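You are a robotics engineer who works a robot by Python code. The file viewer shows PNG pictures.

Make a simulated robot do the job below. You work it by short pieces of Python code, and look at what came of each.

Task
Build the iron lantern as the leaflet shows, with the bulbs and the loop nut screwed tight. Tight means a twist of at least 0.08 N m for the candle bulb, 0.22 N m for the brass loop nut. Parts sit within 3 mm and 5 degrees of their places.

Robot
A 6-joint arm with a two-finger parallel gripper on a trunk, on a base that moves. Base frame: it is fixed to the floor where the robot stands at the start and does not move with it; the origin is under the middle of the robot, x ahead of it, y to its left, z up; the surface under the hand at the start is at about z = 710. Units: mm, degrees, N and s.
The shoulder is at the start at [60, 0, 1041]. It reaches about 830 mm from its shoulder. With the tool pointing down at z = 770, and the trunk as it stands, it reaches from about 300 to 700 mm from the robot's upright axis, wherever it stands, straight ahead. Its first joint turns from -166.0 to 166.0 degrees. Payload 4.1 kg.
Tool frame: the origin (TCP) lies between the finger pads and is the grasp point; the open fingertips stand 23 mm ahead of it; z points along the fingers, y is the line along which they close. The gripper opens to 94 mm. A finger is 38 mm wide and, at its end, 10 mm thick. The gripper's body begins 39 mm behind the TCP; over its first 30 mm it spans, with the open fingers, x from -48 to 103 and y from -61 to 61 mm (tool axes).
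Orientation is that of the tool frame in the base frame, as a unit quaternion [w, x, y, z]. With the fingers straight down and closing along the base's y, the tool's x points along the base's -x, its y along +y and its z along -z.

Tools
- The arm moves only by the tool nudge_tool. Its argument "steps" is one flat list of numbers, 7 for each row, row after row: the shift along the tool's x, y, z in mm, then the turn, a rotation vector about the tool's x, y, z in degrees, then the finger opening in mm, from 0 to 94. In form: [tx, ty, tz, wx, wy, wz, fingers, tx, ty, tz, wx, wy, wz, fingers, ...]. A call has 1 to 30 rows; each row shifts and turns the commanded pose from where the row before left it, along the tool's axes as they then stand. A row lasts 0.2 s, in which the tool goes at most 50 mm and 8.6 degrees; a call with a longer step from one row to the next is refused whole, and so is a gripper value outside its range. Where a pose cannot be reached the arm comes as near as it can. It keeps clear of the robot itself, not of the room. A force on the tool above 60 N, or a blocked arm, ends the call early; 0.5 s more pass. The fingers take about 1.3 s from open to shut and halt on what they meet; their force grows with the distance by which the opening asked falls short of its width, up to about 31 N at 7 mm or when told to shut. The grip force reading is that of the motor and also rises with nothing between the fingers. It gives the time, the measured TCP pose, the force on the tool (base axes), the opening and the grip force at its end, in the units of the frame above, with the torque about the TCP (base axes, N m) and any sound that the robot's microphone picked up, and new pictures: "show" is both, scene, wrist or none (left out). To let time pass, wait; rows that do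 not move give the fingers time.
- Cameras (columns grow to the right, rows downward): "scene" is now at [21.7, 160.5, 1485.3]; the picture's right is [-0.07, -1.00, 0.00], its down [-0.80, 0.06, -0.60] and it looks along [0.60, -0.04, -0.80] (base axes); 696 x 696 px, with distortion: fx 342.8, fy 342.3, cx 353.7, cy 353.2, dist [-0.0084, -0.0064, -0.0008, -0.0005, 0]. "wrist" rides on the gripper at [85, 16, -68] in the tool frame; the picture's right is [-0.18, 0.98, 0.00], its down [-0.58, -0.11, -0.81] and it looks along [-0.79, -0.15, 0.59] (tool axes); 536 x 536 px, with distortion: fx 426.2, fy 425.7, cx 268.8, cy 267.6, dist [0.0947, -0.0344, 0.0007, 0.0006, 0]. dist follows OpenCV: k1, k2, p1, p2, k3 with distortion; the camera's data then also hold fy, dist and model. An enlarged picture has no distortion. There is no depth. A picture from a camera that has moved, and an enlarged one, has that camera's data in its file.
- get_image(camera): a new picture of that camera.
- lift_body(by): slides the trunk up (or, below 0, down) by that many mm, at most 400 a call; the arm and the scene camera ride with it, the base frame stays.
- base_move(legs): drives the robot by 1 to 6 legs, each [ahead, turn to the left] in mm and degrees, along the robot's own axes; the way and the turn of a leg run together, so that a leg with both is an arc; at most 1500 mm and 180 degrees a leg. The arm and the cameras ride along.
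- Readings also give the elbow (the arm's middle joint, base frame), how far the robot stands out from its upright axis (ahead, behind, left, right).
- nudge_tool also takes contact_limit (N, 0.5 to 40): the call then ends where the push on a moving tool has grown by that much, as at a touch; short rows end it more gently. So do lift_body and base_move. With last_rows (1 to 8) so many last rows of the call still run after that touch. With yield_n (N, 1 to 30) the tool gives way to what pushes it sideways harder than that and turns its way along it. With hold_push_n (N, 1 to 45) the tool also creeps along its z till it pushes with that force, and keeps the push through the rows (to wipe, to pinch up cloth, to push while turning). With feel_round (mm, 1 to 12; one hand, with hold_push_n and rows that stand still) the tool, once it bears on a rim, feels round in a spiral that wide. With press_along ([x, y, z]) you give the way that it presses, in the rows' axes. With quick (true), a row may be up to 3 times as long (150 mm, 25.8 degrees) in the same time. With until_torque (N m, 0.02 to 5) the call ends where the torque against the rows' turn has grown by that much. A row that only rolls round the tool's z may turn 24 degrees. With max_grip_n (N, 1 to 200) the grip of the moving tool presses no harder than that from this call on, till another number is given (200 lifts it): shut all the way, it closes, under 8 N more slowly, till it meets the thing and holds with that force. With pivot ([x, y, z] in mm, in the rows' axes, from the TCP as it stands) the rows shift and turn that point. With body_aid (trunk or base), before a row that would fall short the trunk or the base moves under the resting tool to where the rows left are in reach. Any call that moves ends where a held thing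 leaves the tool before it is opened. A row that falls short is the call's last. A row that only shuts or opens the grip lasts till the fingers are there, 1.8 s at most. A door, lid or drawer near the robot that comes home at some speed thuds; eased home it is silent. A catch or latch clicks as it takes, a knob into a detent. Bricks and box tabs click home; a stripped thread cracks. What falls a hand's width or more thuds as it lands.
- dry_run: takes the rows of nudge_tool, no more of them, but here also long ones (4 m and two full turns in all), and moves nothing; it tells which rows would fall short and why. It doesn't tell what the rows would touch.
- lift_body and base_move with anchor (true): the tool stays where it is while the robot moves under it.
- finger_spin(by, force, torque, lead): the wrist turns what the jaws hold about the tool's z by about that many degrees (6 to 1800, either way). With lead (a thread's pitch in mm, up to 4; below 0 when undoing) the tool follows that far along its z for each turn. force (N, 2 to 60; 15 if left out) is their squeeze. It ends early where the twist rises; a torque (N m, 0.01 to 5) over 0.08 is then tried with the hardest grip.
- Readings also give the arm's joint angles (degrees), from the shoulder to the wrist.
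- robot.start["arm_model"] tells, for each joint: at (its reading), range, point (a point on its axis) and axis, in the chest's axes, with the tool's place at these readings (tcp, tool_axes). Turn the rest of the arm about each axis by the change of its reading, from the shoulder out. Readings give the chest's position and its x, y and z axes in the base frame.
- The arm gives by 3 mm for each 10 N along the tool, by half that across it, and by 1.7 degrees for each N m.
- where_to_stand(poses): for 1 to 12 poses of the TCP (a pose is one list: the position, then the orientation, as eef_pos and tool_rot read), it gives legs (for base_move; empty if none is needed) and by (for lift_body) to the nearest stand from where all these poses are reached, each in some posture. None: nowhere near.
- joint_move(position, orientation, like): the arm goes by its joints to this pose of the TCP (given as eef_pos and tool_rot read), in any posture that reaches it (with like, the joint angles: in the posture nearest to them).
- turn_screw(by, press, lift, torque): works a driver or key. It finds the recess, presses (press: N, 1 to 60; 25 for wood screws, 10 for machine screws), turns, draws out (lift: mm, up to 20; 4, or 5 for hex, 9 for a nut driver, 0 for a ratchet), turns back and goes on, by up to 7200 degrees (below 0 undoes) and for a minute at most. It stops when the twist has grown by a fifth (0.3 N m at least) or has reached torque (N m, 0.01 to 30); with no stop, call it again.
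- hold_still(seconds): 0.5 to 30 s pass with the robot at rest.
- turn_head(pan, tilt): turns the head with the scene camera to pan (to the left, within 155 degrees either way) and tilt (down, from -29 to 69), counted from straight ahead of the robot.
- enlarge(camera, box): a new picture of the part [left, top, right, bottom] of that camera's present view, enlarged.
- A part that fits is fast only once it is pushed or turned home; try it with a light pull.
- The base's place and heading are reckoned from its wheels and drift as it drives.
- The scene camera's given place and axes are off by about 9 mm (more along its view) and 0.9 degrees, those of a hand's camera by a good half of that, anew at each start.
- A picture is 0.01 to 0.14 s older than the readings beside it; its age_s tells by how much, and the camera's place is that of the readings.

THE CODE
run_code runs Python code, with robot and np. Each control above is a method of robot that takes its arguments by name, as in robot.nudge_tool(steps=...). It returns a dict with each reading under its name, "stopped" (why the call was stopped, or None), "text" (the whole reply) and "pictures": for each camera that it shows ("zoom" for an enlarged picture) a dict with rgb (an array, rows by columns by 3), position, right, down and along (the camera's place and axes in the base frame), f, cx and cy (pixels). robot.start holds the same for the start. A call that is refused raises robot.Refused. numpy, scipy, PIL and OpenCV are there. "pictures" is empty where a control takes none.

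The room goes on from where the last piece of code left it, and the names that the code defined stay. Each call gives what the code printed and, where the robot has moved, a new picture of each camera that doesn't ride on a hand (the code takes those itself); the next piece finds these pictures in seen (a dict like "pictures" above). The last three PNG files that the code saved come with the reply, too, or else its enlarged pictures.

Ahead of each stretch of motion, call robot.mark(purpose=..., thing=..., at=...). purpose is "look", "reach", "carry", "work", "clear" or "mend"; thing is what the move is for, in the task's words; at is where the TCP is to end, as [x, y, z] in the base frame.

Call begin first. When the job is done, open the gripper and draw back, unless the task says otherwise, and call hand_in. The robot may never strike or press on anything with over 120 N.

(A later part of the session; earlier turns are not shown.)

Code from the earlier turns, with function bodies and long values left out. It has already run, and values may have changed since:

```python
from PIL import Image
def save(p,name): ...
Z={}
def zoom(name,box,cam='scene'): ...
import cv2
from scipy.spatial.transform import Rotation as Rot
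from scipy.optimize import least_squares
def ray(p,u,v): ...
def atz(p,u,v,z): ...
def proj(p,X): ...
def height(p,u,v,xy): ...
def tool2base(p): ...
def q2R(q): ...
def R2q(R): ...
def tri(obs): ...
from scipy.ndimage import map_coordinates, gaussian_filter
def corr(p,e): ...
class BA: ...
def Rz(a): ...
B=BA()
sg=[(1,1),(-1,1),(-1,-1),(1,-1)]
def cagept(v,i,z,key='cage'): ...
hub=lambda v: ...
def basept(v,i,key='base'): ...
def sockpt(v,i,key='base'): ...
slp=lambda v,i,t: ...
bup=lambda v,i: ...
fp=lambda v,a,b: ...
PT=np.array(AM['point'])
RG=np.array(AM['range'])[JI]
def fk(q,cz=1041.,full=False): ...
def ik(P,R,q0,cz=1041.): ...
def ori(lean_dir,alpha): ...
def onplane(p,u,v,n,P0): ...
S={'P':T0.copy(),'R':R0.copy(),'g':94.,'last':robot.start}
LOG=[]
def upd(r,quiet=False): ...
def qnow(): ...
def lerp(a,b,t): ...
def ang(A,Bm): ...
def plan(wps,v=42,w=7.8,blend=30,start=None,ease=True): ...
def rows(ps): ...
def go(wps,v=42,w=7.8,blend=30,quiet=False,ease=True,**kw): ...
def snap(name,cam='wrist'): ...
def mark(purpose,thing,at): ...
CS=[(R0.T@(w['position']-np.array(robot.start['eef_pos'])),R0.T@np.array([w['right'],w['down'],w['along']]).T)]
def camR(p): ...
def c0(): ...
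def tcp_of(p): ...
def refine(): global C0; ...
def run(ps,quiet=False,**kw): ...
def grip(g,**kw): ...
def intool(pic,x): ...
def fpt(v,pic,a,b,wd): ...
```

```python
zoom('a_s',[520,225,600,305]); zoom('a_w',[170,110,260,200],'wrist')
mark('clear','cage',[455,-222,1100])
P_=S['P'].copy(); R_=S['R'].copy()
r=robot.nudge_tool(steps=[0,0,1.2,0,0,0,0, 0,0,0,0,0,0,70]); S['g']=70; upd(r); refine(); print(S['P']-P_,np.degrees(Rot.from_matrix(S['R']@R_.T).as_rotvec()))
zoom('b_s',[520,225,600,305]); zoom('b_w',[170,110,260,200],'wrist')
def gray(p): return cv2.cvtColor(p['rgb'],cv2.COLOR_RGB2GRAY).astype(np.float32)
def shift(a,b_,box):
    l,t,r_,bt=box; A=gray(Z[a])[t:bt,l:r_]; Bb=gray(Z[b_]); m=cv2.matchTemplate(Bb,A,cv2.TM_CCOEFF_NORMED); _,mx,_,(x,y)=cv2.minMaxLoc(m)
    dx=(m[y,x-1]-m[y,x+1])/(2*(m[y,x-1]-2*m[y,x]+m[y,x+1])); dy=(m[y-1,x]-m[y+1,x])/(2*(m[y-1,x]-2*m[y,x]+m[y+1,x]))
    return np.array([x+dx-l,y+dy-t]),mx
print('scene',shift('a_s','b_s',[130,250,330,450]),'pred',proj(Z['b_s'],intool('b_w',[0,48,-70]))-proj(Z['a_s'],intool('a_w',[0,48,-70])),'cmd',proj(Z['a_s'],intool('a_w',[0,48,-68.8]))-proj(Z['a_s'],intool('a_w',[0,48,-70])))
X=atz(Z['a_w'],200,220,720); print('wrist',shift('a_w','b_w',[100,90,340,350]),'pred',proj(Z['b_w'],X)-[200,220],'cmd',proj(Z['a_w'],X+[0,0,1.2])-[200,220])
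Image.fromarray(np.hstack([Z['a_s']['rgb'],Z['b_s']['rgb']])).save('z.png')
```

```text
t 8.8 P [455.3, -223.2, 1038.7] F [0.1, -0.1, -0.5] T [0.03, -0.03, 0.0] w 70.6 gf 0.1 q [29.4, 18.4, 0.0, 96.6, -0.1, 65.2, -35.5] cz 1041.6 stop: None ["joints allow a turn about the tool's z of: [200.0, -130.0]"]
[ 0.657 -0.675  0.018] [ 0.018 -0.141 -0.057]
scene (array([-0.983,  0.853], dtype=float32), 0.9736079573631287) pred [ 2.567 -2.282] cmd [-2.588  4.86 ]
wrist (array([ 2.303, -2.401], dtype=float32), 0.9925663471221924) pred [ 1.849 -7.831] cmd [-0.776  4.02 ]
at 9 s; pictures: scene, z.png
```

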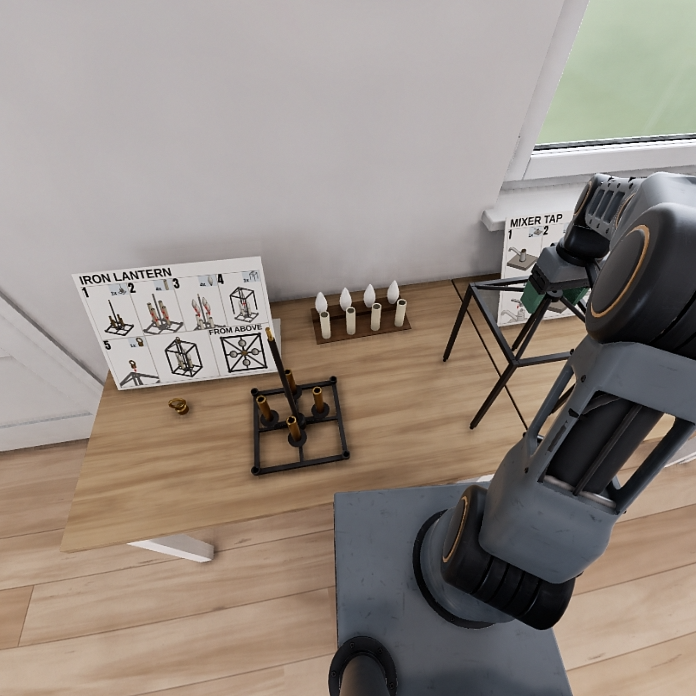

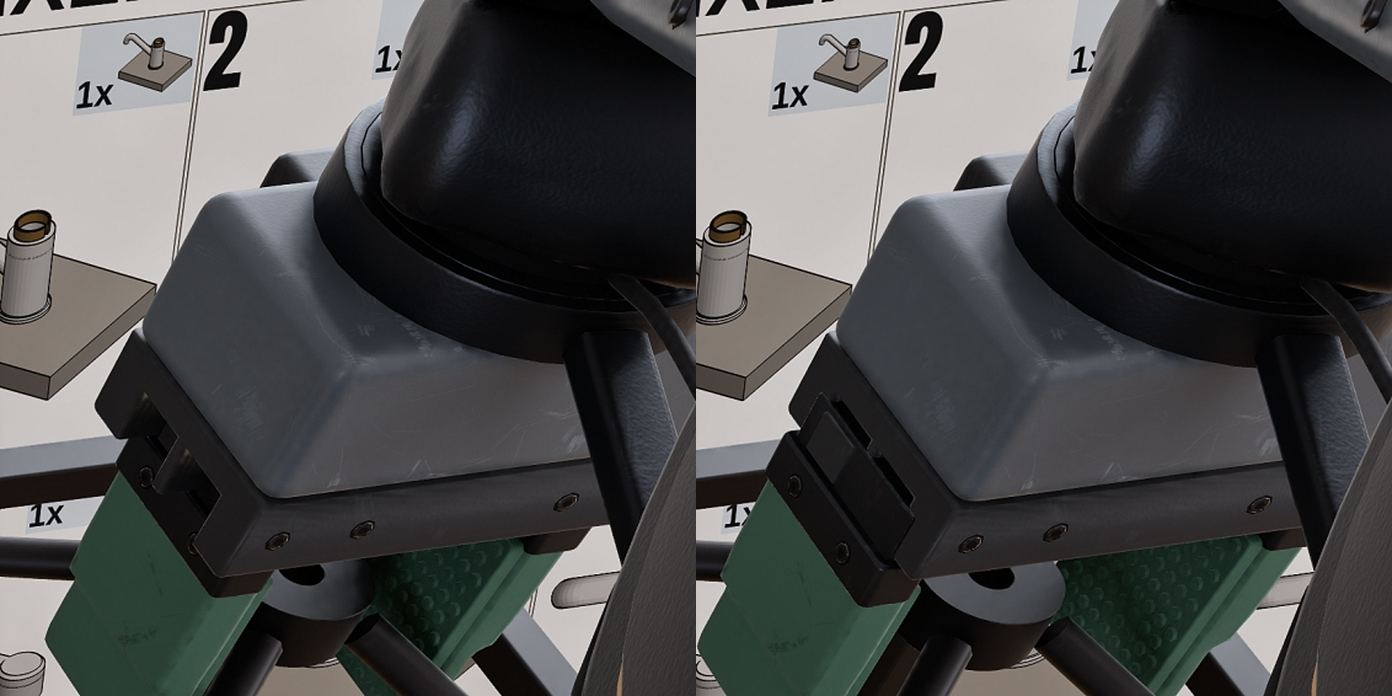

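```python
def seg(a,b,r,st=4):
    a=np.array(a,float);b=np.array(b,float);n=max(2,int(np.linalg.norm(b-a)/st)); return np.c_[np.linspace(a,b,n),np.full(n,r)]
ZT=707.
ST={'cage':[455,-222.5,6.2],'cagez':0,'base':B.v['base'].copy(),'sl':[1,1,1,1],'bu':[1,1,1,1],'onb':[0,0,0,0]}
def sock(i): return np.r_[ST['base'][:2],0]+Rz(ST['base'][2]+90*i)@np.array([B.v['bdim'][1],0,0])+[0,0,B.v['zt'][0]+B.v['bdim'][2]]
def bulbshape(xy,ztip): return np.array([[*xy,ztip-d,r] for d,r in [(3,3),(12,7),(22,11),(35,15),(45,17),(55,17.5),(68,15)]])
def env():
    E={}; bx,by,ba=ST['base']
    E['stem']=seg([bx,by,720],[bx,by,1066],6)
    for i in range(4):
        s_=sock(i); E['sock%d'%i]=seg([*s_[:2],770],[*s_[:2],s_[2]-8],13)
        if ST['onb'][i]: E['lbulb%d'%i]=bulbshape(s_[:2],s_[2]+92)
        if ST['sl'][i]: E['sl%d'%i]=seg([*B.v['sl%d'%i],715],[*B.v['sl%d'%i],792],13)
        if ST['bu'][i]: E['bu%d'%i]=bulbshape(B.v['bu%d'%i],B.v['zt'][0]+B.v['butip'][0])
    if ST['cage'] is not None:
        c=np.r_[ST['cage'][:2],ST['cagez']]; K=[c+Rz(ST['cage'][2])@np.array([a*101,b*101,984]) for a,b in sg]
        E['cage']=np.vstack([seg(k,k-[0,0,275],7) for k in K]+[seg(K[i],K[i-1],7) for i in range(4)]+[seg(k,c+[0,0,1046],5) for k in K]+[seg(c+[0,0,1038],c+[0,0,1040],15)])
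    return E
def dbox(X,lo,hi): return np.linalg.norm(np.maximum(0,np.maximum(np.array(lo)-X,X-np.array(hi))),axis=1)
def dseg(X,a,b_):
    t=np.clip((X-a)@(b_-a)/((b_-a)@(b_-a)),0,1); return np.linalg.norm(X-a-t[:,None]*(b_-a),axis=1)
def parts(q,g,cz,held=None):
    P,R,fr=fk(q,cz,True); sh=PT[1]+[0,0,cz]; el=fr[1][0]@PT[3]+fr[1][1]; f0=fr[2][0]@PT[4]+fr[2][1]; wr=fr[2][0]@PT[5]+fr[2][1]
    def D(X):
        T=(X-P)@R; A=T.copy(); A[:,1]=abs(A[:,1])
        d={'upper':dseg(X,sh,el)-68,'fore0':dseg(X,el,f0)-62,'fore':dseg(X,f0,wr)-42,'wrist':dseg(X,wr,P-R[:,2]*115)-46,
           'body':dbox(T,[-29,-49,-95],[29,49,-39]),'conn':dbox(T,[-48,-30,-95],[0,30,-45]),'cam':dbox(T,[28,-4,-105],[104,36,-48]),'fing':dbox(A,[-19,g/2,-55],[19,g/2+14,23])}
        if held is not None: d['held']=dseg(T,np.array(held[0],float),np.array(held[1],float))-held[2]
        return d
    return D,P,R
def check(ps,held=None,gw=None,q0=None,cz=None,show=True,skip=()):
    cz=cz or S['last']['chest position'][2]-.6; q=qnow() if q0 is None else np.array(q0,float); E=env(); best={}; Q=[]; bad=0
    pp=[ps[0]]
    for a,b_ in zip(ps,ps[1:]): pp+=[lerp(a,b_,.5),b_]
    for i,(P,R,g) in enumerate(pp):
        q,e=ik(P,R,q,cz); Q.append(q); bad=max(bad,e); D,_,_=parts(q,gw or g,cz,held)
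        for n,X in E.items():
            if n in skip: continue
            for k,d in D(X[:,:3]).items():
                m=(d-X[:,3]).min()
                if m<best.get((n,k),(1e9,))[0]: best[(n,k)]=(round(float(m)),i//2)
    Q=np.array(Q); over=np.maximum(RG[:,0]-Q.min(0),Q.max(0)-RG[:,1]).max()
    if show: print('rows',len(ps)-1,'ikerr %.1f'%bad,'limit margin %.0f'%-over,'maxstep',np.round(abs(np.diff(Q,axis=0)).max(0)*2) if len(Q)>1 else '','qend',np.round(Q[-1]),'minJ5 %.0f'%Q[:,4].min(),'\n   ',sorted([(v,k) for k,v in best.items()])[:4])
    return Q[-1]
def visible(q,g,X,cz=1041.):
    D,_,_=parts(q,g,cz); o=B.cam(B.v,'sc','s0')['position']+[0,0,cz-1041]; L=np.linspace(X,o,200); d=D(L); k=min(d,key=lambda k:d[k].min()); return k,round(d[k].min())
def seed(P,R):
    wc=P-R[:,2]*177; a=np.degrees(np.arctan2(wc[1],wc[0]-60)); l=np.degrees(np.arctan2(R[1,0],R[0,0])); return [-a,30,90,0,60,((a+180-l)+180)%360-180]
for al in (20,25):
  print('alpha',al)
  for i in (0,3):
    P=np.r_[B.v['sl%d'%i],775]; R=ori(188,al); check([(P,R,45)],q0=seed(P,R),skip=['sl%d'%i])
  for i,ls in [(0,(306,326)),(1,(130,150)),(2,(140,186)),(3,(240,276,310))]:
    for l in ls:
        P=sock(i)+[0,0,-25]; R=ori(l,al); print('sock',i,'lean',l,end=' '); q=check([(P+[0,0,95],R,40),(P,R,40)],q0=seed(P,R),skip=['sock%d'%i]); print('     vis',visible(ik(P+[0,0,95],R,q)[0],26,sock(i)))
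```

```text
alpha 20
rows 0 ikerr 0.0 limit margin 52 maxstep  qend [-21.  66.  66.  -9.  29.  19.] minJ5 29 
    [((20, 0), ('sl1', 'body')), ((23, 0), ('sl1', 'fing')), ((38, 0), ('sl1', 'conn')), ((39, 0), ('bu0', 'fing'))]
rows 0 ikerr 0.0 limit margin 54 maxstep  qend [  2.  64.  69.   7.  28. -15.] minJ5 28 
    [((20, 0), ('sl2', 'body')), ((24, 0), ('sl2', 'fing')), ((39, 0), ('bu3', 'fing')), ((39, 0), ('sl2', 'conn'))]
sock 0 lean 306 rows 1 ikerr 0.0 limit margin 50 maxstep [ 0. 12.  1.  5. 11.  7.] qend [ -30.   45.   97.   29.   45. -118.] minJ5 45 
    [((9, 0), ('stem', 'body')), ((11, 0), ('stem', 'fing')), ((15, 0), ('stem', 'conn')), ((22, 1), ('sock3', 'body'))]
     vis ('fing', 4)
sock 0 lean 326 rows 1 ikerr 0.0 limit margin 41 maxstep [ 0. 11.  1.  3. 11.  5.] qend [ -31.   47.   91.   23.   52. -131.] minJ5 52 
    [((11, 0), ('stem', 'conn')), ((14, 1), ('stem', 'fing')), ((25, 0), ('stem', 'body')), ((29, 1), ('sock3', 'body'))]
     vis ('fing', 2)
sock 1 lean 130 rows 1 ikerr 0.0 limit margin 47 maxstep [ 0. 12.  1.  4. 11.  6.] qend [-54.  44.  98. -27.  46. 125.] minJ5 46 
    [((13, 0), ('stem', 'conn')), ((17, 0), ('stem', 'fing')), ((29, 1), ('stem', 'body')), ((30, 1), ('sock2', 'body'))]
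     vis ('fore0', -2)
sock 1 lean 150 rows 1 ikerr 0.0 limit margin 43 maxstep [ 0. 12.  1.  7. 11.  9.] qend [-55.  42. 103. -33.  38. 112.] minJ5 38 
    [((10, 0), ('stem', 'fing')), ((12, 0), ('stem', 'conn')), ((15, 1), ('stem', 'body')), ((25, 1), ('sock2', 'body'))]
     vis ('fore0', -2)
sock 2 lean 140 rows 1 ikerr 0.0 limit margin 27 maxstep [ 0. 15.  1. 10. 13. 13.] qend [-55.  34. 120. -37.  34. 128.] minJ5 34 
    [((11, 0), ('stem', 'fing')), ((11, 1), ('stem', 'conn')), ((21, 1), ('stem', 'body')), ((28, 1), ('sock1', 'body'))]
     vis ('fore0', 0)
sock 2 lean 186 rows 1 ikerr 0.0 limit margin 17 maxstep [ 0. 17.  2. 37. 13. 39.] qend [-53.  29. 129. -63.  16. 107.] minJ5 16 
    [((23, 0), ('stem', 'conn')), ((28, 1), ('sock1', 'fing')), ((28, 1), ('sock3', 'fing')), ((33, 1), ('stem', 'fing'))]
     vis ('wrist', 2)
sock 3 lean 240 rows 1 ikerr 0.0 limit margin 18 maxstep [ 0. 16.  2. 50. 14. 52.] qend [-30.  30. 128.  64.  11. -92.] minJ5 11 
    [((12, 0), ('stem', 'conn')), ((16, 1), ('stem', 'fing')), ((28, 1), ('stem', 'body')), ((30, 1), ('sock2', 'body'))]
     vis ('body', 0)
sock 3 lean 276 rows 1 ikerr 0.0 limit margin 24 maxstep [ 0. 15.  1. 17. 12. 20.] qend [ -26.   33.  122.   47.   26. -113.] minJ5 26 
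    [((23, 0), ('stem', 'conn')), ((28, 1), ('sock0', 'fing')), ((28, 1), ('sock2', 'fing')), ((33, 1), ('stem', 'fing'))]
     vis ('fing', 1)
sock 3 lean 310 rows 1 ikerr 0.0 limit margin 32 maxstep [ 0. 14.  1.  7. 12. 10.] qend [ -26.   36.  114.   32.   39. -131.] minJ5 39 
    [((13, 0), ('stem', 'conn')), ((17, 0), ('stem', 'fing')), ((29, 1), ('stem', 'body')), ((30, 1), ('sock0', 'body'))]
     vis ('fing', 0)
alpha 25
rows 0 ikerr 0.0 limit margin 54 maxstep  qend [-21.  64.  71. -15.  22.  25.] minJ5 22 
    [((20, 0), ('sl1', 'body')), ((23, 0), ('sl1', 'fing')), ((38, 0), ('bu0', 'fing')), ((39, 0), ('sl1', 'conn'))]
rows 0 ikerr 0.0 limit margin 55 maxstep  qend [  2.  63.  73.  12.  20. -20.] minJ5 20 
    [((21, 0), ('sl2', 'body')), ((24, 0), ('sl2', 'fing')), ((38, 0), ('bu3', 'fing')), ((39, 0), ('sl2', 'conn'))]
sock 0 lean 306 rows 1 ikerr 0.0 limit margin 48 maxstep [ 0. 12.  1.  5. 10.  8.] qend [ -28.   46.   96.   35.   47. -124.] minJ5 47 
    [((11, 0), ('stem', 'fing')), ((13, 0), ('stem', 'body')), ((16, 1), ('stem', 'conn')), ((21, 1), ('sock3', 'body'))]
     vis ('fing', 5)
sock 0 lean 326 rows 1 ikerr 0.0 limit margin 37 maxstep [ 0. 11.  1.  3. 10.  5.] qend [ -29.   49.   89.   27.   57. -135.] minJ5 57 
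    [((12, 0), ('stem', 'fing')), ((16, 1), ('stem', 'conn')), ((29, 0), ('stem', 'body')), ((30, 1), ('sock3', 'body'))]
     vis ('fing', 2)
sock 1 lean 130 rows 1 ikerr 0.0 limit margin 42 maxstep [ 0. 12.  1.  4. 10.  7.] qend [-56.  45.  97. -32.  50. 130.] minJ5 50 
    [((16, 1), ('stem', 'fing')), ((19, 1), ('stem', 'conn')), ((32, 1), ('sock2', 'body')), ((33, 0), ('stem', 'body'))]
     vis ('fore0', -10)
sock 1 lean 150 rows 1 ikerr 0.0 limit margin 43 maxstep [ 0. 13.  1.  8. 10. 10.] qend [-56.  42. 103. -41.  40. 119.] minJ5 40 
    [((10, 1), ('stem', 'fing')), ((14, 0), ('stem', 'conn')), ((19, 1), ('stem', 'body')), ((25, 1), ('sock2', 'body'))]
     vis ('fore0', -11)
sock 2 lean 140 rows 1 ikerr 0.0 limit margin 27 maxstep [ 0. 15.  1. 10. 12. 13.] qend [-57.  35. 119. -43.  38. 135.] minJ5 38 
    [((10, 0), ('stem', 'fing')), ((14, 0), ('stem', 'conn')), ((25, 1), ('stem', 'body')), ((28, 1), ('sock1', 'body'))]
     vis ('fore0', -8)
sock 2 lean 186 rows 1 ikerr 0.0 limit margin 15 maxstep [ 0. 17.  2. 41. 10. 44.] qend [-55.  29. 131. -83.  19. 128.] minJ5 19 
    [((27, 1), ('sock1', 'fing')), ((27, 1), ('sock3', 'fing')), ((28, 0), ('stem', 'conn')), ((31, 0), ('stem', 'fing'))]
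     vis ('wrist', -7)
sock 3 lean 240 rows 1 ikerr 0.0 limit margin 16 maxstep [ 0. 17.  2. 65. 10. 67.] qend [ -29.   30.  130.   98.   13. -127.] minJ5 13 
    [((14, 1), ('stem', 'fing')), ((17, 0), ('stem', 'conn')), ((31, 1), ('sock2', 'body')), ((32, 1), ('stem', 'body'))]
     vis ('body', 0)
sock 3 lean 276 rows 1 ikerr 0.0 limit margin 23 maxstep [ 0. 15.  1. 19. 11. 22.] qend [ -24.   33.  123.   58.   28. -125.] minJ5 28 
    [((27, 1), ('sock0', 'fing')), ((27, 1), ('sock2', 'fing')), ((28, 0), ('stem', 'conn')), ((31, 0), ('stem', 'fing'))]
     vis ('fing', 0)
sock 3 lean 310 rows 1 ikerr 0.0 limit margin 33 maxstep [ 0. 14.  1.  7. 12. 10.] qend [ -24.   38.  113.   37.   43. -136.] minJ5 43 
    [((16, 1), ('stem', 'fing')), ((19, 1), ('stem', 'conn')), ((32, 1), ('sock0', 'body')), ((33, 0), ('stem', 'body'))]
     vis ('fing', 0)
at 9 s; pictures: none, as the robot has not moved
```

```python
def fuse(pred,gain):
    refine(); r=S['last']; Pm=(S['P']+np.array(r['eef_pos']))/2; Rm=Rot.from_matrix([S['R'],q2R(r['tool_rot'])]).mean().as_matrix()
    S['meas']=(Pm,Rm); S['P'],S['R'],_=lerp((pred[0],pred[1],0),(Pm,Rm,0),gain)
def run(ps,quiet=False,**kw):
    rw=rows(ps)
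    for i in range(0,len(rw),30):
        r=robot.nudge_tool(steps=sum(rw[i:i+30],[]),**kw); S['g']=rw[min(len(rw),i+30)-1][6]; upd(r,quiet)
        if r['stopped']: break
    big=np.linalg.norm(ps[-1][0]-ps[0][0])+2*ang(ps[-1][1],ps[0][1])
    free=r['stopped'] or any(k in kw for k in('hold_push_n','yield_n'))
    S['cmd']=ps[-1]; fuse(ps[-1],1 if free else (.6 if big>120 else .35))
    if not quiet: print('   at',S['P'],'meas err',S['meas'][0]-ps[-1][0],np.degrees(Rot.from_matrix(S['meas'][1]@ps[-1][1].T).as_rotvec()))
    return r
def upd(r,quiet=False):
    S['last']=r; S['P']=np.array(r['eef_pos'],float); S['R']=q2R(r['tool_rot']); LOG.append({k:v for k,v in r.items() if k!='pictures'})
    known=('t:','eef_pos','tool_rot','wrist_force','ft_torque','grip_width','gripper_force','joint angles','elbow','trunk travel','robot x','stands out','chest','head pan','joints allow')
    ex=[l for l in r['text'].split('\n') if not l.startswith(known)]
    if not quiet or r['stopped'] or any(not l.startswith('mean') for l in ex):
        print('t',r['t'],'P',r['eef_pos'],'F',r['wrist_force'],'T',r['ft_torque'],'w',r['grip_width'],'gf',r['gripper_force'],'q',np.round(qnow()),'cz',r['chest position'][2],ex)
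    return r
def grip(g,quiet=False,**kw): return run([(S['P'],S['R'],S['g']),(S['P'],S['R'],float(g))],quiet,**kw)
def repose(p):
    "wrist picture with the fused tool pose"
    q=dict(p); q['position']=S['P']+S['R']@C0[0]; q['right'],q['down'],q['along']=(S['R']@C0[1]).T; return q
def zoom(name,box,cam='scene'):
    p=robot.enlarge(camera=cam,box=[int(round(x)) for x in box])['pictures']['zoom']; Z[name]=repose(p) if cam=='wrist' else p; return Z[name]
def snap(name,cam='wrist'):
    p=robot.get_image(camera=cam)['pictures'][cam]; Z[name]=repose(p) if cam=='wrist' else p; return Z[name]
print(C0,len(CS),np.mean([c[0] for c in CS],0)); S['freeze']=True
AL=20; Rg=ori(188,AL); Pg=np.r_[B.v['sl3'],772]
ps=plan([([455,-222,1110],S['R'],70),([600,-20,1090],ori(188,8),55),(Pg-Rg[:,2]*150,Rg,50),(Pg-Rg[:,2]*70,Rg,50)],blend=35)
check(ps)
```

```text
(array([ 85.493,  16.046, -68.5  ]), array([[-0.184, -0.582, -0.792],
       [ 0.983, -0.108, -0.148],
       [ 0.001, -0.806,  0.592]])) 7 [ 85.493  16.046 -68.653]
rows 16 ikerr 0.0 limit margin 40 maxstep [5. 6. 4. 1. 8. 4.] qend [  2.  53.  79.   7.  29. -16.] minJ5 29 
    [((6, 0), ('cage', 'fing')), ((24, 0), ('cage', 'body')), ((25, 16), ('sl3', 'fing')), ((30, 0), ('cage', 'conn'))]
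at 9 s; pictures: none, as the robot has not moved
```

```python
mark('reach','candle sleeve',Pg)
run(ps)
p=snap('w4'); save(p,'w.png')
c=B.cam(B.v,'wc','w4')
for i in range(4): print(i,proj(c,slp(B.v,i,1)),proj(c,slp(B.v,i,0)),proj(c,bup(B.v,i)))
```

```text
t 12.5 P [662.9, -10.4, 835.4] F [-0.1, 0.2, -0.5] T [0.0, -0.02, 0.0] w 51.1 gf 0.1 q [  2.  53.  79.   7.  29. -15.] cz 1041.6 []
   at [663.98   -9.951 836.917] meas err [-1.003 -0.132 -1.436] [-0.023  0.155 -0.08 ]
0 [959.693 101.903] [ 879.152 -128.094] [847.348 214.421]
1 [814.938 100.266] [ 705.466 -134.178] [643.058 235.224]
2 [523.341 141.285] [472.297 -85.777] [460.615 253.877]
3 [284.609 176.053] [268.533 -38.864] [306.912 269.312]
at 12 s; pictures: scene, w.png
```

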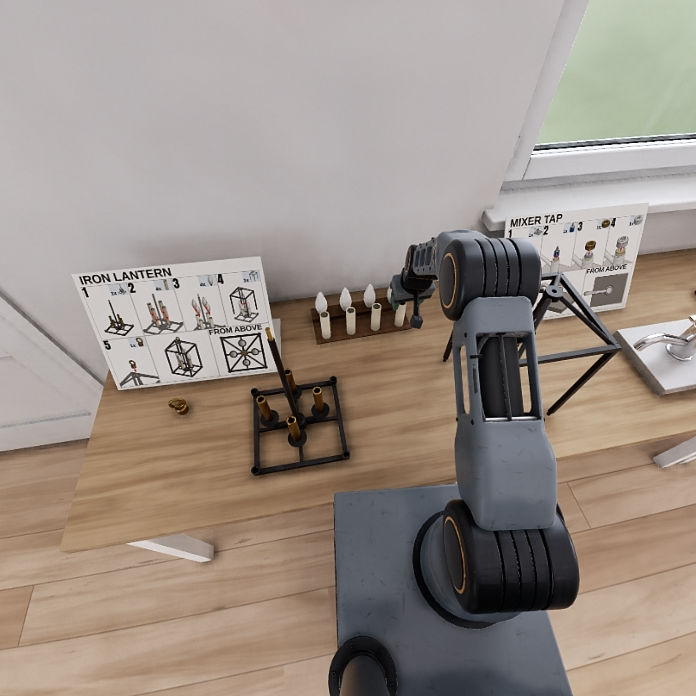

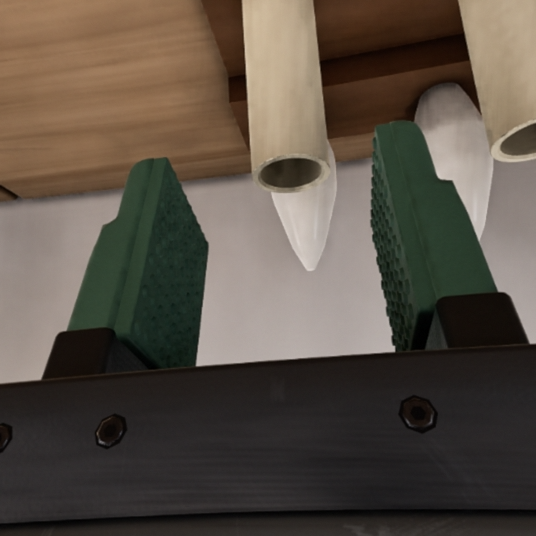

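```python
def edgefit(pic,pts,nrm,rng=8,pol=0,sig=1.2):
    im=(Z[pic] if isinstance(pic,str) else pic)['rgb'].astype(float); im=gaussian_filter(im,(sig,sig,0)); out=[];st=[]
    ts=np.arange(-rng,rng+.01,.25); H,W_=im.shape[:2]
    for p,n in zip(pts,nrm):
        xy=p+ts[:,None]*n
        if xy.min()<1 or xy[:,0].max()>W_-2 or xy[:,1].max()>H-2: continue
        v=np.stack([map_coordinates(im[...,c],[xy[:,1],xy[:,0]],order=1) for c in range(3)],1); v=gaussian_filter(v,(2,0)); d=np.gradient(v,axis=0)
        m=np.linalg.norm(d,axis=1) if pol==0 else d.sum(1)*pol
        k=m.argmax()
        if 0<k<len(ts)-1: out.append(xy[k]); st.append(m[k])
    return np.array(out),np.array(st)
def circ(X,r,a): return np.array(X)+r*np.c_[np.cos(a),np.sin(a),0*a]
def polyd(pts,poly):
    a=poly[:-1][None];d=(poly[1:]-poly[:-1])[None];p=pts[:,None]; t=np.clip(((p-a)*d).sum(2)/(d*d).sum(2),0,1); e=p-a-t[...,None]*d; n=np.linalg.norm(e,axis=2); k=n.argmin(1); i=np.arange(len(pts))
    return n[i,k]*np.sign(d[0,k,0]*e[i,k,1]-d[0,k,1]*e[i,k,0])
OV={}
def draw(pic,pts,col=(255,0,0),line=False):
    if pic not in OV: OV[pic]=Z[pic]['rgb'].copy()
    for p in np.atleast_2d(pts):
        if np.all(abs(p)<3000): cv2.circle(OV[pic],(int(round(p[0]*16)),int(round(p[1]*16))),8 if line else 20,col,-1,cv2.LINE_AA,4)
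def show(pics,name='o.png'):
    ims=[OV.get(p,Z[p]['rgb']) for p in pics]; H=max(i.shape[0] for i in ims)
    Image.fromarray(np.hstack([np.pad(i,((0,H-i.shape[0]),(0,0),(0,0))) for i in ims])).save(name)
    for p in pics: OV.pop(p,None)
def circfit(cam,pic,X,r,uv=None,pol=0,rng=8,arc=(0,360),c=None,fixr=False):
    "horizontal circle; returns centre at the given z, radius there, pixel of the centre. pol=+1: brighter outside"
    c=c or B.cam(B.v,cam,pic); X=np.array(X,float)
    if uv is not None: X=atz(c,*uv,X[2])
    x=np.r_[X[:2],r]; A=np.radians(np.linspace(0,360,181))
    for rg in (rng,rng/2,2.5):
        a=np.radians(np.linspace(*arc,60)); pp=proj(c,circ([*x[:2],X[2]],x[2],a)); tg=proj(c,circ([*x[:2],X[2]],x[2],a+.01))-pp; n=np.c_[tg[:,1],-tg[:,0]]; n/=np.linalg.norm(n,axis=1)[:,None]
        n*=np.sign(((pp-proj(c,[*x[:2],X[2]]))*n).sum(1))[:,None]
        e,st=edgefit(pic,pp,n,rg,pol)
        f=least_squares(lambda x:np.r_[polyd(e,proj(c,circ([*x[:2],X[2]],x[2],A))),(x[2]-r)*(1000 if fixr else 0)],x,loss='cauchy',f_scale=.7); x=f.x
    draw(pic,proj(c,circ([*x[:2],X[2]],x[2],A)),(0,255,0),True); Xc=np.r_[x[:2],X[2]]; draw(pic,proj(c,Xc))
    print(pic,'circle',Xc,'r %.2f'%x[2],'uv',proj(c,Xc),'med %.2f'%np.median(abs(f.fun)),len(e))
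    return Xc,x[2],proj(c,Xc),x[2]/((Xc-c['position'])@c['along'])
def raydist(c,uv,X,ax=(0,0,1)):
    o,d=ray(c,*uv); n=np.cross(d,ax); n/=np.linalg.norm(n); return abs((o-X)@n)
def cyledges(cam,pic,X0,X1,r,rng=10,pol=0,c=None,n=30):
    "silhouette lines of a cylinder; returns 2x2 end points"
    c=c or B.cam(B.v,cam,pic); X0=np.array(X0,float);X1=np.array(X1,float); ax=(X1-X0)/np.linalg.norm(X1-X0); v=c['position']-X0; v-=ax*(v@ax); D=np.linalg.norm(v); v/=D; u=np.cross(ax,v); out=[]
    for s_ in (1,-1):
        off=r*(v*r/D+s_*u*np.sqrt(1-(r/D)**2)); pp=proj(c,np.linspace(X0,X1,n)+off); t=pp[-1]-pp[0]; nn=np.array([t[1],-t[0]])/np.linalg.norm(t); nn*=np.sign((pp[0]-proj(c,X0))@nn)
        e,st=edgefit(pic,pp,[nn]*n,rng,pol); t/=np.linalg.norm(t); a=(e-pp[0])@t; b_=(e-pp[0])@nn
        f=least_squares(lambda x:x[0]+x[1]*a-b_,[np.median(b_),0],loss='cauchy',f_scale=.5); g=a[abs(f.fun)<1]
        en=[pp[0]+t*x+nn*(f.x[0]+f.x[1]*x) for x in (g.min(),g.max())]; draw(pic,e,(0,255,0),True); draw(pic,np.array(en)); out+=en
    return out
zoom('w4s',[200,40,380,290],'wrist'); zoom('w4t',[235,120,345,230],'wrist'); zoom('s4',[365,240,455,335])
r1=circfit('wc','w4t',slp(B.v,3,1),10.2,uv=(270,262),pol=1,rng=14)
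show(['w4t','w4s']); save(Z['s4'],'z.png')
```

```text
w4t circle [686.885  -4.483 800.031] r 10.21 uv [271.821 259.079] med 0.24 60
at 12 s; pictures: o.png, z.png
```

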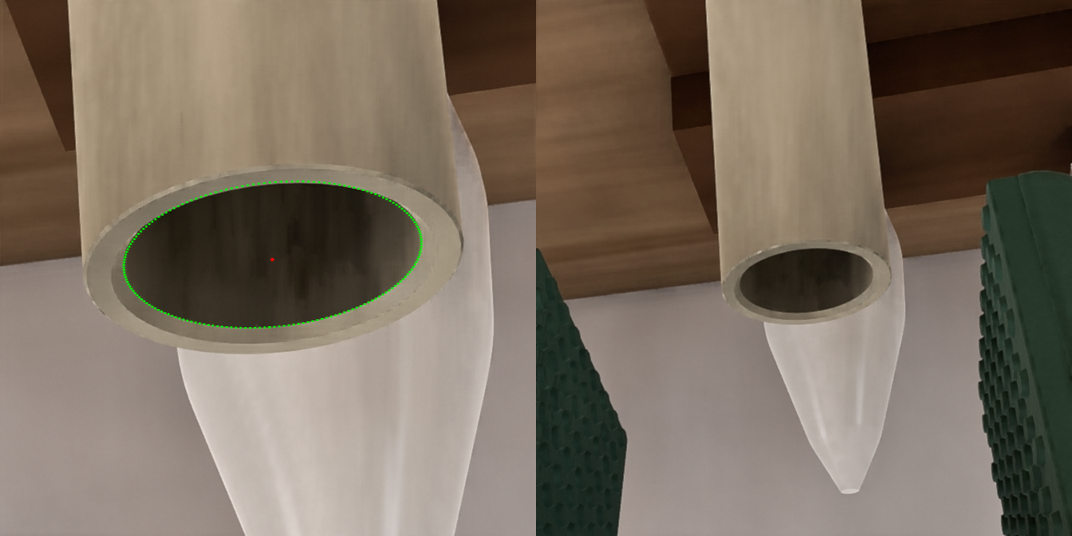

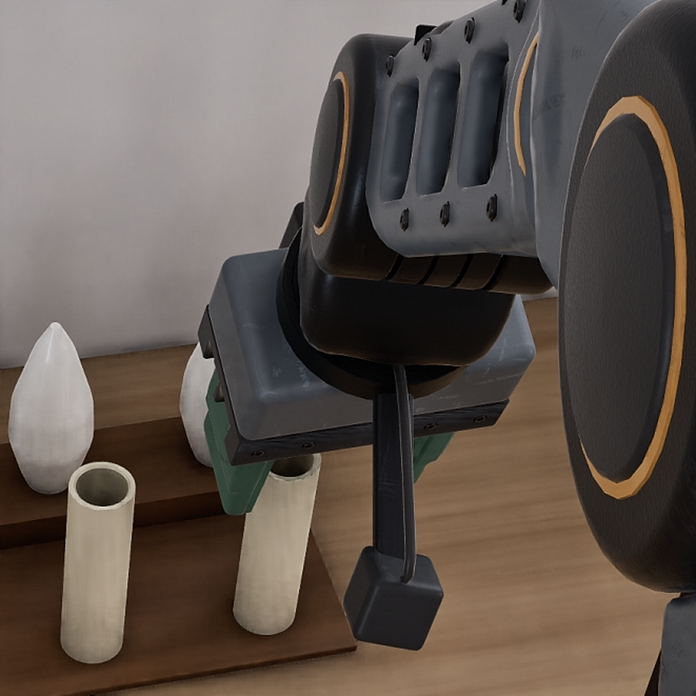

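```python
PN={}
def newpose(n,P=None,R=None,sp=.45,sr=.1):
    PN[n]=(S['P'].copy() if P is None else P,S['R'].copy() if R is None else R); B.var(n,[0]*6,[sp]*3+[sr]*3)
def tpose(v,n): return PN[n][0]+v[n][:3],Rot.from_rotvec(np.radians(v[n][3:])).as_matrix()@PN[n][1]
def tp(v,n,x):
    P,R=tpose(v,n); return P+R@np.array(x,float)
def _cam(s,v,cam,pic,pose=None):
    p=Z[pic] if isinstance(pic,str) else pic
    if pose:
        P,R=tpose(v,pose); p=dict(p); p['position']=P+R@C0[0]; p['right'],p['down'],p['along']=(R@C0[1]).T
    return corr(p,v[cam])
def _res(s,v):
    out=[];cc={}
    def cam(c,pic,pose):
        if (pic,pose) not in cc: cc[pic,pose]=s.cam(v,c,pic,pose)
        return cc[pic,pose]
    for c,pic,fn,uv,sig,tag,pose in s.obs:
        k=cam(c,pic,pose)
        out.append(np.atleast_1d(fn(v,k))/sig if tag.startswith('*') else (proj(k,fn(v))-uv)/sig)
    for n,(m,sg_) in s.pr.items(): out.append((v[n]-m)/sg_)
    for f in s.ex: out.append(np.atleast_1d(f(v)))
    return out
BA.cam=_cam; BA.res=_res
_proj=proj
def proj(p,X):
    if p.get('dist') is not None: return _proj(p,X)
    X=np.asarray(X,float)-p['position']; z=X@p['along']; return np.stack([X@p['right']/z*p['f']+p['cx'],X@p['down']/z*p.get('fy',p['f'])+p['cy']],-1)
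newpose('p0',*tcp_of('w0'));newpose('p1',*tcp_of('w1'));newpose('p2',*tcp_of('w2'));newpose('p4')
del B.v['T0'],B.pr['T0']
ob=[]
for o in B.obs:
    o=list(o)
    if o[5].startswith('fing') and not o[1].startswith('w1'): continue
    if o[0]=='wc' and o[5]!='fing': o[6]='p'+o[1][1]
    ob.append(tuple(o))
B.obs=ob
def fx(v,a,b_,wd): return [a*v['fing'][0],b_*(v['fing'][1]-47+wd/2),v['fing'][2]]
for nm,uv,a,b_ in [('w0fl',(232,94),1,-1),('w0fl',(419,375),-1,-1),('w0fr',(302,108),1,1)]: B.see('wc',nm,lambda v,a=a,b_=b_:fpt(v,'w0',a,b_,94),uv,3,'fing')
B.see('sc','sfl',lambda v:tp(v,'p0',fx(v,1,1,94)),(329,603),2,'fingL');B.see('sc','grip',lambda v:tp(v,'p0',fx(v,1,-1,94)),(446,582),2,'fingR')
B.var('scr',[27,-47,39,21],[3,4,3,3])
def scr(v,i): s_=v['scr']; return [s_[0],[s_[2],s_[3],-s_[3],-s_[2]][i],s_[1]]
for i,uv in [(0,(487,260)),(1,(610,254))]: B.see('sc','sfl',lambda v,i=i:tp(v,'p0',scr(v,i)),uv,1.5,'scr')
B.see('sc','grip',lambda v:tp(v,'p0',scr(v,3)),(509,401),1.2,'scr')
for i,uv in [(0,(191,393)),(1,(250,376))]: B.see('sc','t',lambda v,i=i:tp(v,'p2',scr(v,i)),uv,1.2,'scr')
for i,uv in [(0,(257,453)),(1,(310,445)),(2,(430,427)),(3,(480,419))]: B.see('sc','s4',lambda v,i=i:tp(v,'p4',scr(v,i)),uv,1.2,'scr')
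for i,uv in [(1,(418,413)),(2,(111,431))]: B.see('wc','w0',lambda v,i=i:intool('w0',scr(v,i)),uv,1.5,'scr')
B.var('rin',10.25,1)
def addcirc(cam,pic,pose,fn,rfn,res,sig=.8,sr=.5):
    B.see(cam,pic,fn,res[2],sig,'c',pose); B.see(cam,pic,lambda v,c:(rfn(v)/((fn(v)-c['position'])@c['along'])-res[3])*c['f'],0,sr,'*r',pose)
addcirc('wc','w4t','p4',lambda v:slp(v,3,1),lambda v:v['rin'][0],r1)
B.see('wc','w4s',lambda v:bup(v,3),(850-536,491),1.5,'bu3','p4')
rr=circfit('wc','w0fr',slp(B.v,1,1),10.2,uv=(241,128),pol=1,rng=5); addcirc('wc','w0fr','p0',lambda v:slp(v,1,1),lambda v:v['rin'][0],rr,1.5,.4)
B.var('rhub',15,1); B.var('hubz',-7.5,3)
for pic,pose,uv in [('w0hub','p0',(280,322)),('w1hub','p1',(198.5,253.5))]:
    rr=circfit('wc',pic,hub(B.v),14.8,uv=uv,rng=8); B.see('wc',pic,lambda v,c,rr=rr:(v['rhub'][0]/((hub(v)-c['position'])@c['along'])-rr[3])*c['f'],0,1,'*r',pose)
B.see('wc','w3hub',lambda v:intool('w3hub',[0,0,v['hubz'][0]]),(807-536,354.5),3,'hubhand')
B.ex.append(lambda v:(tp(v,'p2',[0,0,v['hubz'][0]])[2]-hub(v)[2])/.3)
import time; t=time.time(); B.solve(['sc','wc','zt','cdim','base','bdim','fing','scr','rin','rhub','hubz','sl3','sdim','bu3','butip','p0','p1','p2','p4']); print(time.time()-t)
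show(['w0hub','w1hub'])
```

```text
w0fr circle [668.331 137.541 800.031] r 9.91 uv [239.163 127.127] med 0.01 60
w0hub circle [ 462.525  -64.427 1047.569] r 15.11 uv [279.69 323.57] med 0.26 60
w1hub circle [ 462.561  -64.532 1047.569] r 15.28 uv [197.68  252.481] med 0.29 60
cost 21.306519655956265 187
sc [-7.932 -3.08   2.176 -1.139 -0.507 -0.118  0.036] +- [1.54 1.3  2.63 0.09 0.09 0.11 0.24]
wc [-3.884 -2.226  1.345 -0.292  0.486 -0.163 -0.017] +- [0.22 0.62 0.78 0.12 0.1  0.09 0.25]
zt [708.116] +- [1.58]
cdim [100.284 281.419 340.312] +- [0.45 1.45 1.52]
base [382.189 282.852   6.395] +- [1.6  1.38 0.19]
bdim [ 23.85   58.19  150.592 363.776] +- [3.05 0.45 2.76 2.42]
fing [18.735 47.841 23.206] +- [0.17 0.27 0.65]
scr [ 26.571 -47.924  39.415  21.484] +- [0.45 0.76 0.24 0.17]
rin [9.836] +- [0.09]
rhub [14.957] +- [0.1]
hubz [-9.059] +- [0.72]
sl3 [683.936  -4.348] +- [1.11 0.44]
sdim [ 3.849 90.181] +- [1.26 0.86]
bu3 [760.722   6.354] +- [1.42 0.6 ]
butip [104.986] +- [1.53]
p0 [-0.016 -0.187  0.079 -0.019  0.005  0.067] +- [0.36 0.34 0.38 0.08 0.08 0.09]
p1 [-0.177  0.638 -0.206  0.032 -0.004  0.011] +- [0.36 0.35 0.39 0.09 0.08 0.09]
p2 [-0.089 -0.249  0.032  0.01  -0.003  0.012] +- [0.38 0.35 0.36 0.1  0.1  0.1 ]
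p4 [ 0.27  -0.135  0.108 -0.026 -0.01  -0.052] +- [0.45 0.4  0.43 0.1  0.1  0.1 ]
1.669398546218872
at 12 s; pictures: o.png
```

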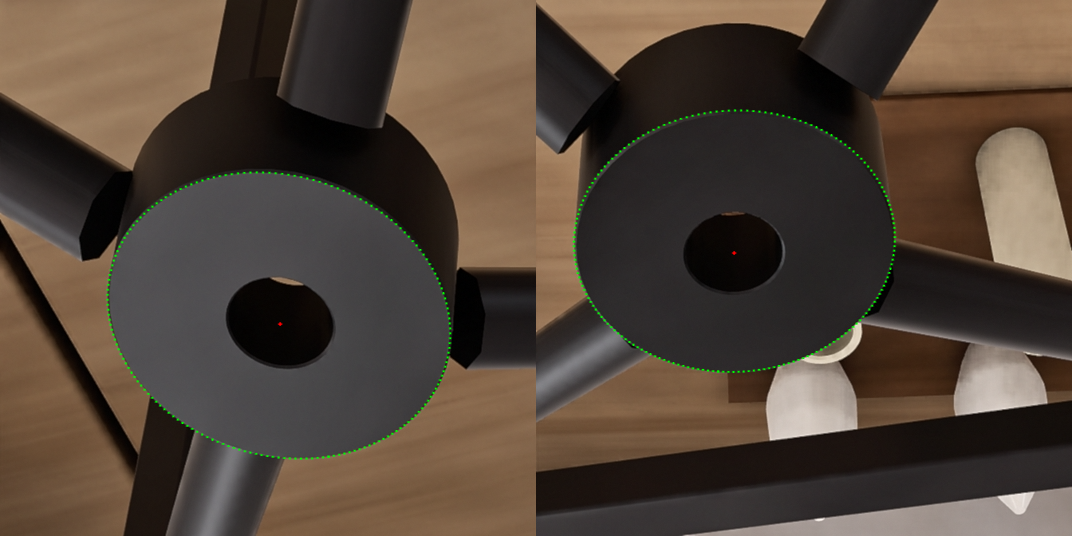

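```python
Pg=slp(B.v,3,1)-[0,0,28]
go([(Pg,Rg,36)],v=25)
newpose('p5'); snap('w5'); zoom('w5s',[130,0,430,360],'wrist')
grip(0,max_grip_n=20)
newpose('p6'); snap('w6'); zoom('w6s',[130,0,430,360],'wrist'); zoom('s6',[365,260,455,350])
show(['w5s','w6s']); save(Z['s6'],'z.png')
```

```text
t 13.8 P [683.5, -6.7, 773.1] F [1.0, -0.3, -0.8] T [-0.01, 0.01, -0.03] w 37.2 gf 0.1 q [  2.  64.  70.   7.  27. -15.] cz 1041.6 []
   at [684.023  -5.162 773.8  ] meas err [ 0.248 -2.327 -0.986] [-0.095  0.086 -0.095]
t 15.0 P [683.5, -6.5, 773.1] F [0.2, 0.1, 1.2] T [-0.02, -0.01, -0.04] w 24.7 gf 18.4 q [  1.  64.  70.   7.  27. -15.] cz 1041.6 ['mean force: [0.12, 0.27, 0.11]']
   at [684.078  -5.638 773.571] meas err [ 0.156 -1.358 -0.655] [-0.067  0.063 -0.058]
at 15 s; pictures: scene, o.png, z.png
```

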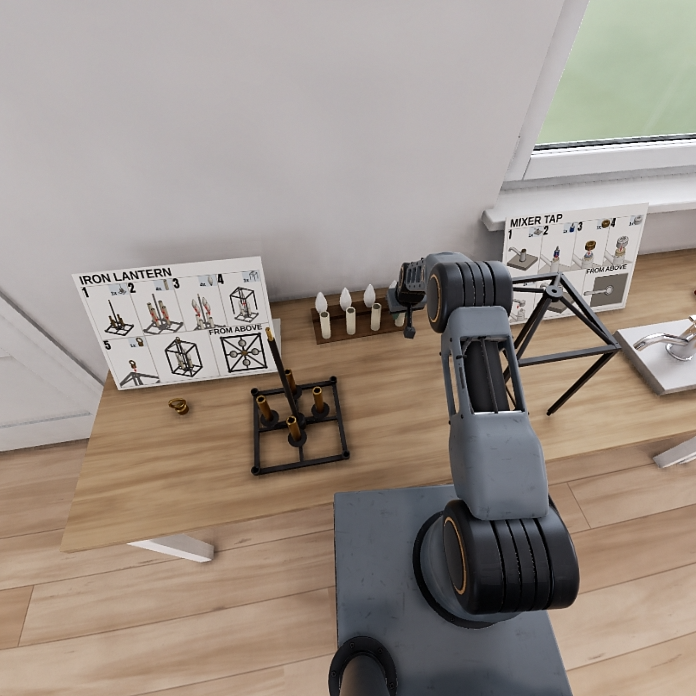

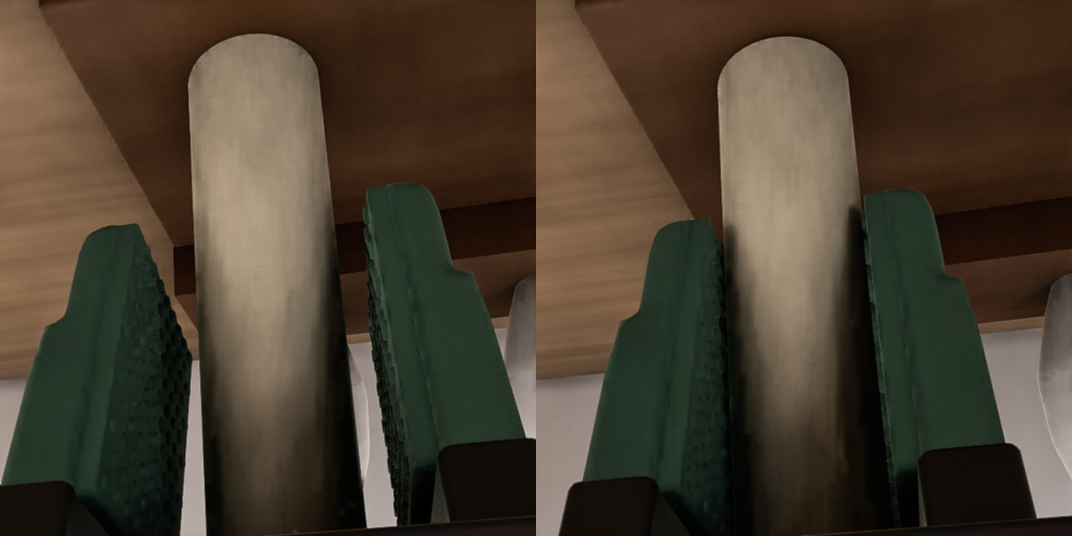

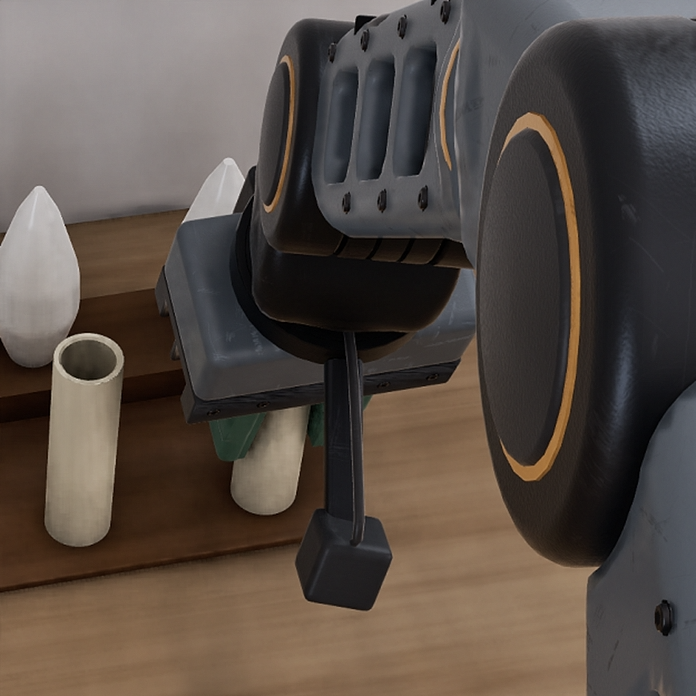

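```python
def run(ps,quiet=False,**kw):
    rw=rows(ps)
    for i in range(0,len(rw),30):
        r=robot.nudge_tool(steps=sum(rw[i:i+30],[]),**kw); S['g']=rw[min(len(rw),i+30)-1][6]; upd(r,quiet)
        if r['stopped']: break
    big=np.linalg.norm(ps[-1][0]-ps[0][0])+2*ang(ps[-1][1],ps[0][1])
    free=r['stopped'] or any(k in kw for k in('hold_push_n','yield_n'))
    S['cmd']=ps[-1]; fuse(ps[-1],1 if free else (.85 if big>40 else .6))
    if not quiet: print('   at',S['P'],'meas err',S['meas'][0]-ps[-1][0],np.degrees(Rot.from_matrix(S['meas'][1]@ps[-1][1].T).as_rotvec()))
    return r
S['P'],S['R']=S['meas']; PN['p5']=PN['p6']=S['meas']
B.var('rout',12.5,.3)
e=cyledges('wc','w5s',slp(B.v,3,.03),slp(B.v,3,.8),12.5,rng=12,c=B.cam(B.v,'wc','w5s','p5'))
for uv in e: B.see('wc','w5s',lambda v,c,uv=uv:raydist(c,uv,slp(v,3,0))-v['rout'][0],0,.12,'*sil','p5')
rr=circfit('wc','w5s',slp(B.v,3,0),12.5,pol=-1,rng=12,arc=(115,255),c=B.cam(B.v,'wc','w5s','p5'))
addcirc('wc','w5s','p5',lambda v:slp(v,3,0),lambda v:v['rout'][0],rr,1.5,1.5)
rr=circfit('wc','w4t',slp(B.v,3,1),12.5,rng=5,arc=(-80,100),c=B.cam(B.v,'wc','w4t','p4'))
B.see('wc','w4t',lambda v,c,rr=rr:(v['rout'][0]/((slp(v,3,1)-c['position'])@c['along'])-rr[3])*c['f'],0,1,'*r','p4')
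for i,uv in [(0,(213,412)),(1,(263,405)),(3,(433,379))]: B.see('sc','s6',lambda v,i=i:tp(v,'p5',scr(v,i)),uv,1.5,'scr')
B.solve(['sc','wc','zt','base','bdim','rin','rout','sl3','sdim','p4','p5'])
def toolcam(pic):
    p=dict(Z[pic]); p['position']=C0[0].copy(); p['right'],p['down'],p['along']=C0[1].T; return corr(p,B.v['wc'])
def levelcam(pic,al):
    "camera in a frame at the TCP whose z is the nominal upright and x the lean direction"
    c=toolcam(pic); R=ori(0,al)
    for k in ('position','right','down','along'): c[k]=R@c[k]
    return c
def sleeve_in_hand(pic,al=20):
    c=levelcam(pic,al); r=B.v['rout'][0]; x=np.zeros(4)
    for rg in (12,4):
        e=cyledges('wc',pic,[x[0]-58*x[2],x[1]-58*x[3],-58],[x[0]-5*x[2],x[1]-5*x[3],-5],r,rng=rg,c=c)
        x=least_squares(lambda x:[raydist(c,uv,np.array([x[0],x[1],0]),[x[2],x[3],1])-r for uv in e],x).x
    print('axis at TCP level',x[:2],'tilt deg',np.degrees(x[2:]),'at bottom',x[:2]-62*x[2:])
    rr=circfit('wc',pic,[*(x[:2]-62*x[2:]),-62],r,pol=0,rng=10,arc=(-65,55),c=c,fixr=True); o,d=ray(c,*rr[2]); print('bottom z',height(c,*rr[2],x[:2]-62*x[2:]))
    return x,height(c,*rr[2],x[:2]-62*x[2:])
sleeve_in_hand('w6s'); show(['w5s','w6s'])
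ST['sl'][3]=0; ST['base']=B.v['base'].copy()
def heldseg(al,up,dn,r): u=ori(0,al).T@np.array([0,0,1.]); return (u*(up-r),-u*(dn-r*.6),r)
Rs=ori(290,AL); Ps=sock(3)+[0,0,62+8]
ps=plan([(S['P']+[-8,0,70],S['R'],0),([520,150,960],ori(240,AL),0),(Ps+Rz(290)@np.array([14,0,12]),Rs,0)],blend=40)
check(ps,held=heldseg(AL,28,62,12.5),gw=25)
```

```text
w5s circle [684.648  -5.507 711.964] r 12.71 uv [253.017  86.467] med 0.01 60
w4t circle [683.453  -4.552 802.145] r 12.68 uv [268.766 255.75 ] med 0.84 60
cost 26.369302003881597 214
sc [-8.461 -3.308  2.779 -1.148 -0.447 -0.09   0.023] +- [1.47 1.22 2.5  0.07 0.08 0.11 0.24]
wc [-3.751 -2.302  1.478 -0.303  0.425 -0.169 -0.054] +- [0.21 0.62 0.76 0.11 0.1  0.08 0.24]
zt [708.436] +- [1.48]
base [382.506 282.578   6.343] +- [1.57 1.29 0.18]
bdim [ 23.474  58.153 150.239 363.377] +- [3.03 0.44 2.71 2.31]
rin [9.83] +- [0.09]
rout [12.661] +- [0.12]
sl3 [684.058  -4.853] +- [1.  0.4]
sdim [ 4.029 89.508] +- [1.26 0.56]
p4 [ 0.319 -0.611 -0.013 -0.034 -0.041 -0.061] +- [0.39 0.37 0.37 0.1  0.1  0.1 ]
p5 [-0.005  0.654  0.145  0.018  0.026 -0.019] +- [0.38 0.39 0.4  0.08 0.1  0.1 ]
axis at TCP level [-1.382  0.571] tilt deg [-1.612  0.444] at bottom [0.362 0.091]
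w6s circle [ -1.742   0.4   -62.   ] r 12.66 uv [246.52   88.041] med 0.01 60
bottom z [  0.368   0.144 -60.112]
rows 17 ikerr 0.0 limit margin 28 maxstep [2. 7. 7. 4. 2. 9.] qend [ -24.   18.  119.   29.   46. -107.] minJ5 27 
    [((13, 17), ('sock3', 'held')), ((20, 0), ('sl2', 'body')), ((29, 3), ('sl2', 'held')), ((31, 2), ('sl2', 'fing'))]
at 15 s; pictures: o.png
```

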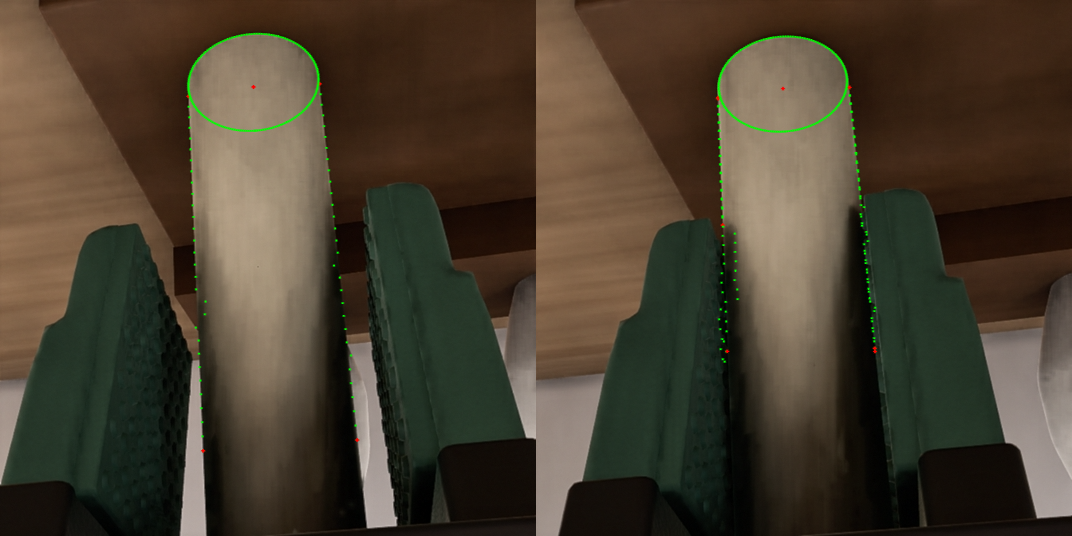

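```python
Ps=sock(3)+[0,0,60+12]
ps=plan([(S['P']+[-4,0,80],S['R'],0),([520,150,950],ori(250,AL),0),(Ps+Rz(345)@np.array([40,0,0]),Rs,0)],blend=40)
check(ps,held=heldseg(AL,28,62,12.5),gw=25)
mark('carry','candle sleeve',sock(3)+[0,0,-30])
run(ps)
newpose('p7'); snap('w7'); zoom('w7s',[130,0,430,360],'wrist'); zoom('s7',[255,325,375,445])
c=B.cam(B.v,'wc','w7','p7')
for i in range(4): print(proj(c,sock(i)),proj(c,basept(B.v,i)))
show(['w7','w7s']); save(Z['s7'],'z.png')
```

```text
rows 17 ikerr 0.0 limit margin 35 maxstep [ 2.  6.  6.  4.  2. 10.] qend [ -22.   24.  112.   28.   47. -108.] minJ5 27 
    [((20, 0), ('sl2', 'body')), ((22, 17), ('sock3', 'held')), ((30, 4), ('sl2', 'held')), ((34, 2), ('sl2', 'fing'))]
t 18.7 P [428.1, 216.3, 930.3] F [-0.9, -0.2, 0.4] T [0.02, -0.01, -0.02] w 24.7 gf 18.0 q [ -22.   24.  112.   28.   47. -107.] cz 1041.6 []
   at [428.004 216.039 929.781] meas err [ 0.514  1.895 -1.053] [-0.121  0.047  0.019]
[209.899 160.179] [155.989  79.28 ]
[313.577 209.791] [417.2    78.088]
[457.234 154.328] [ 644.348 -321.968]
[374.901  63.72 ] [  41.052 -380.447]
at 19 s; pictures: scene, o.png, z.png
```

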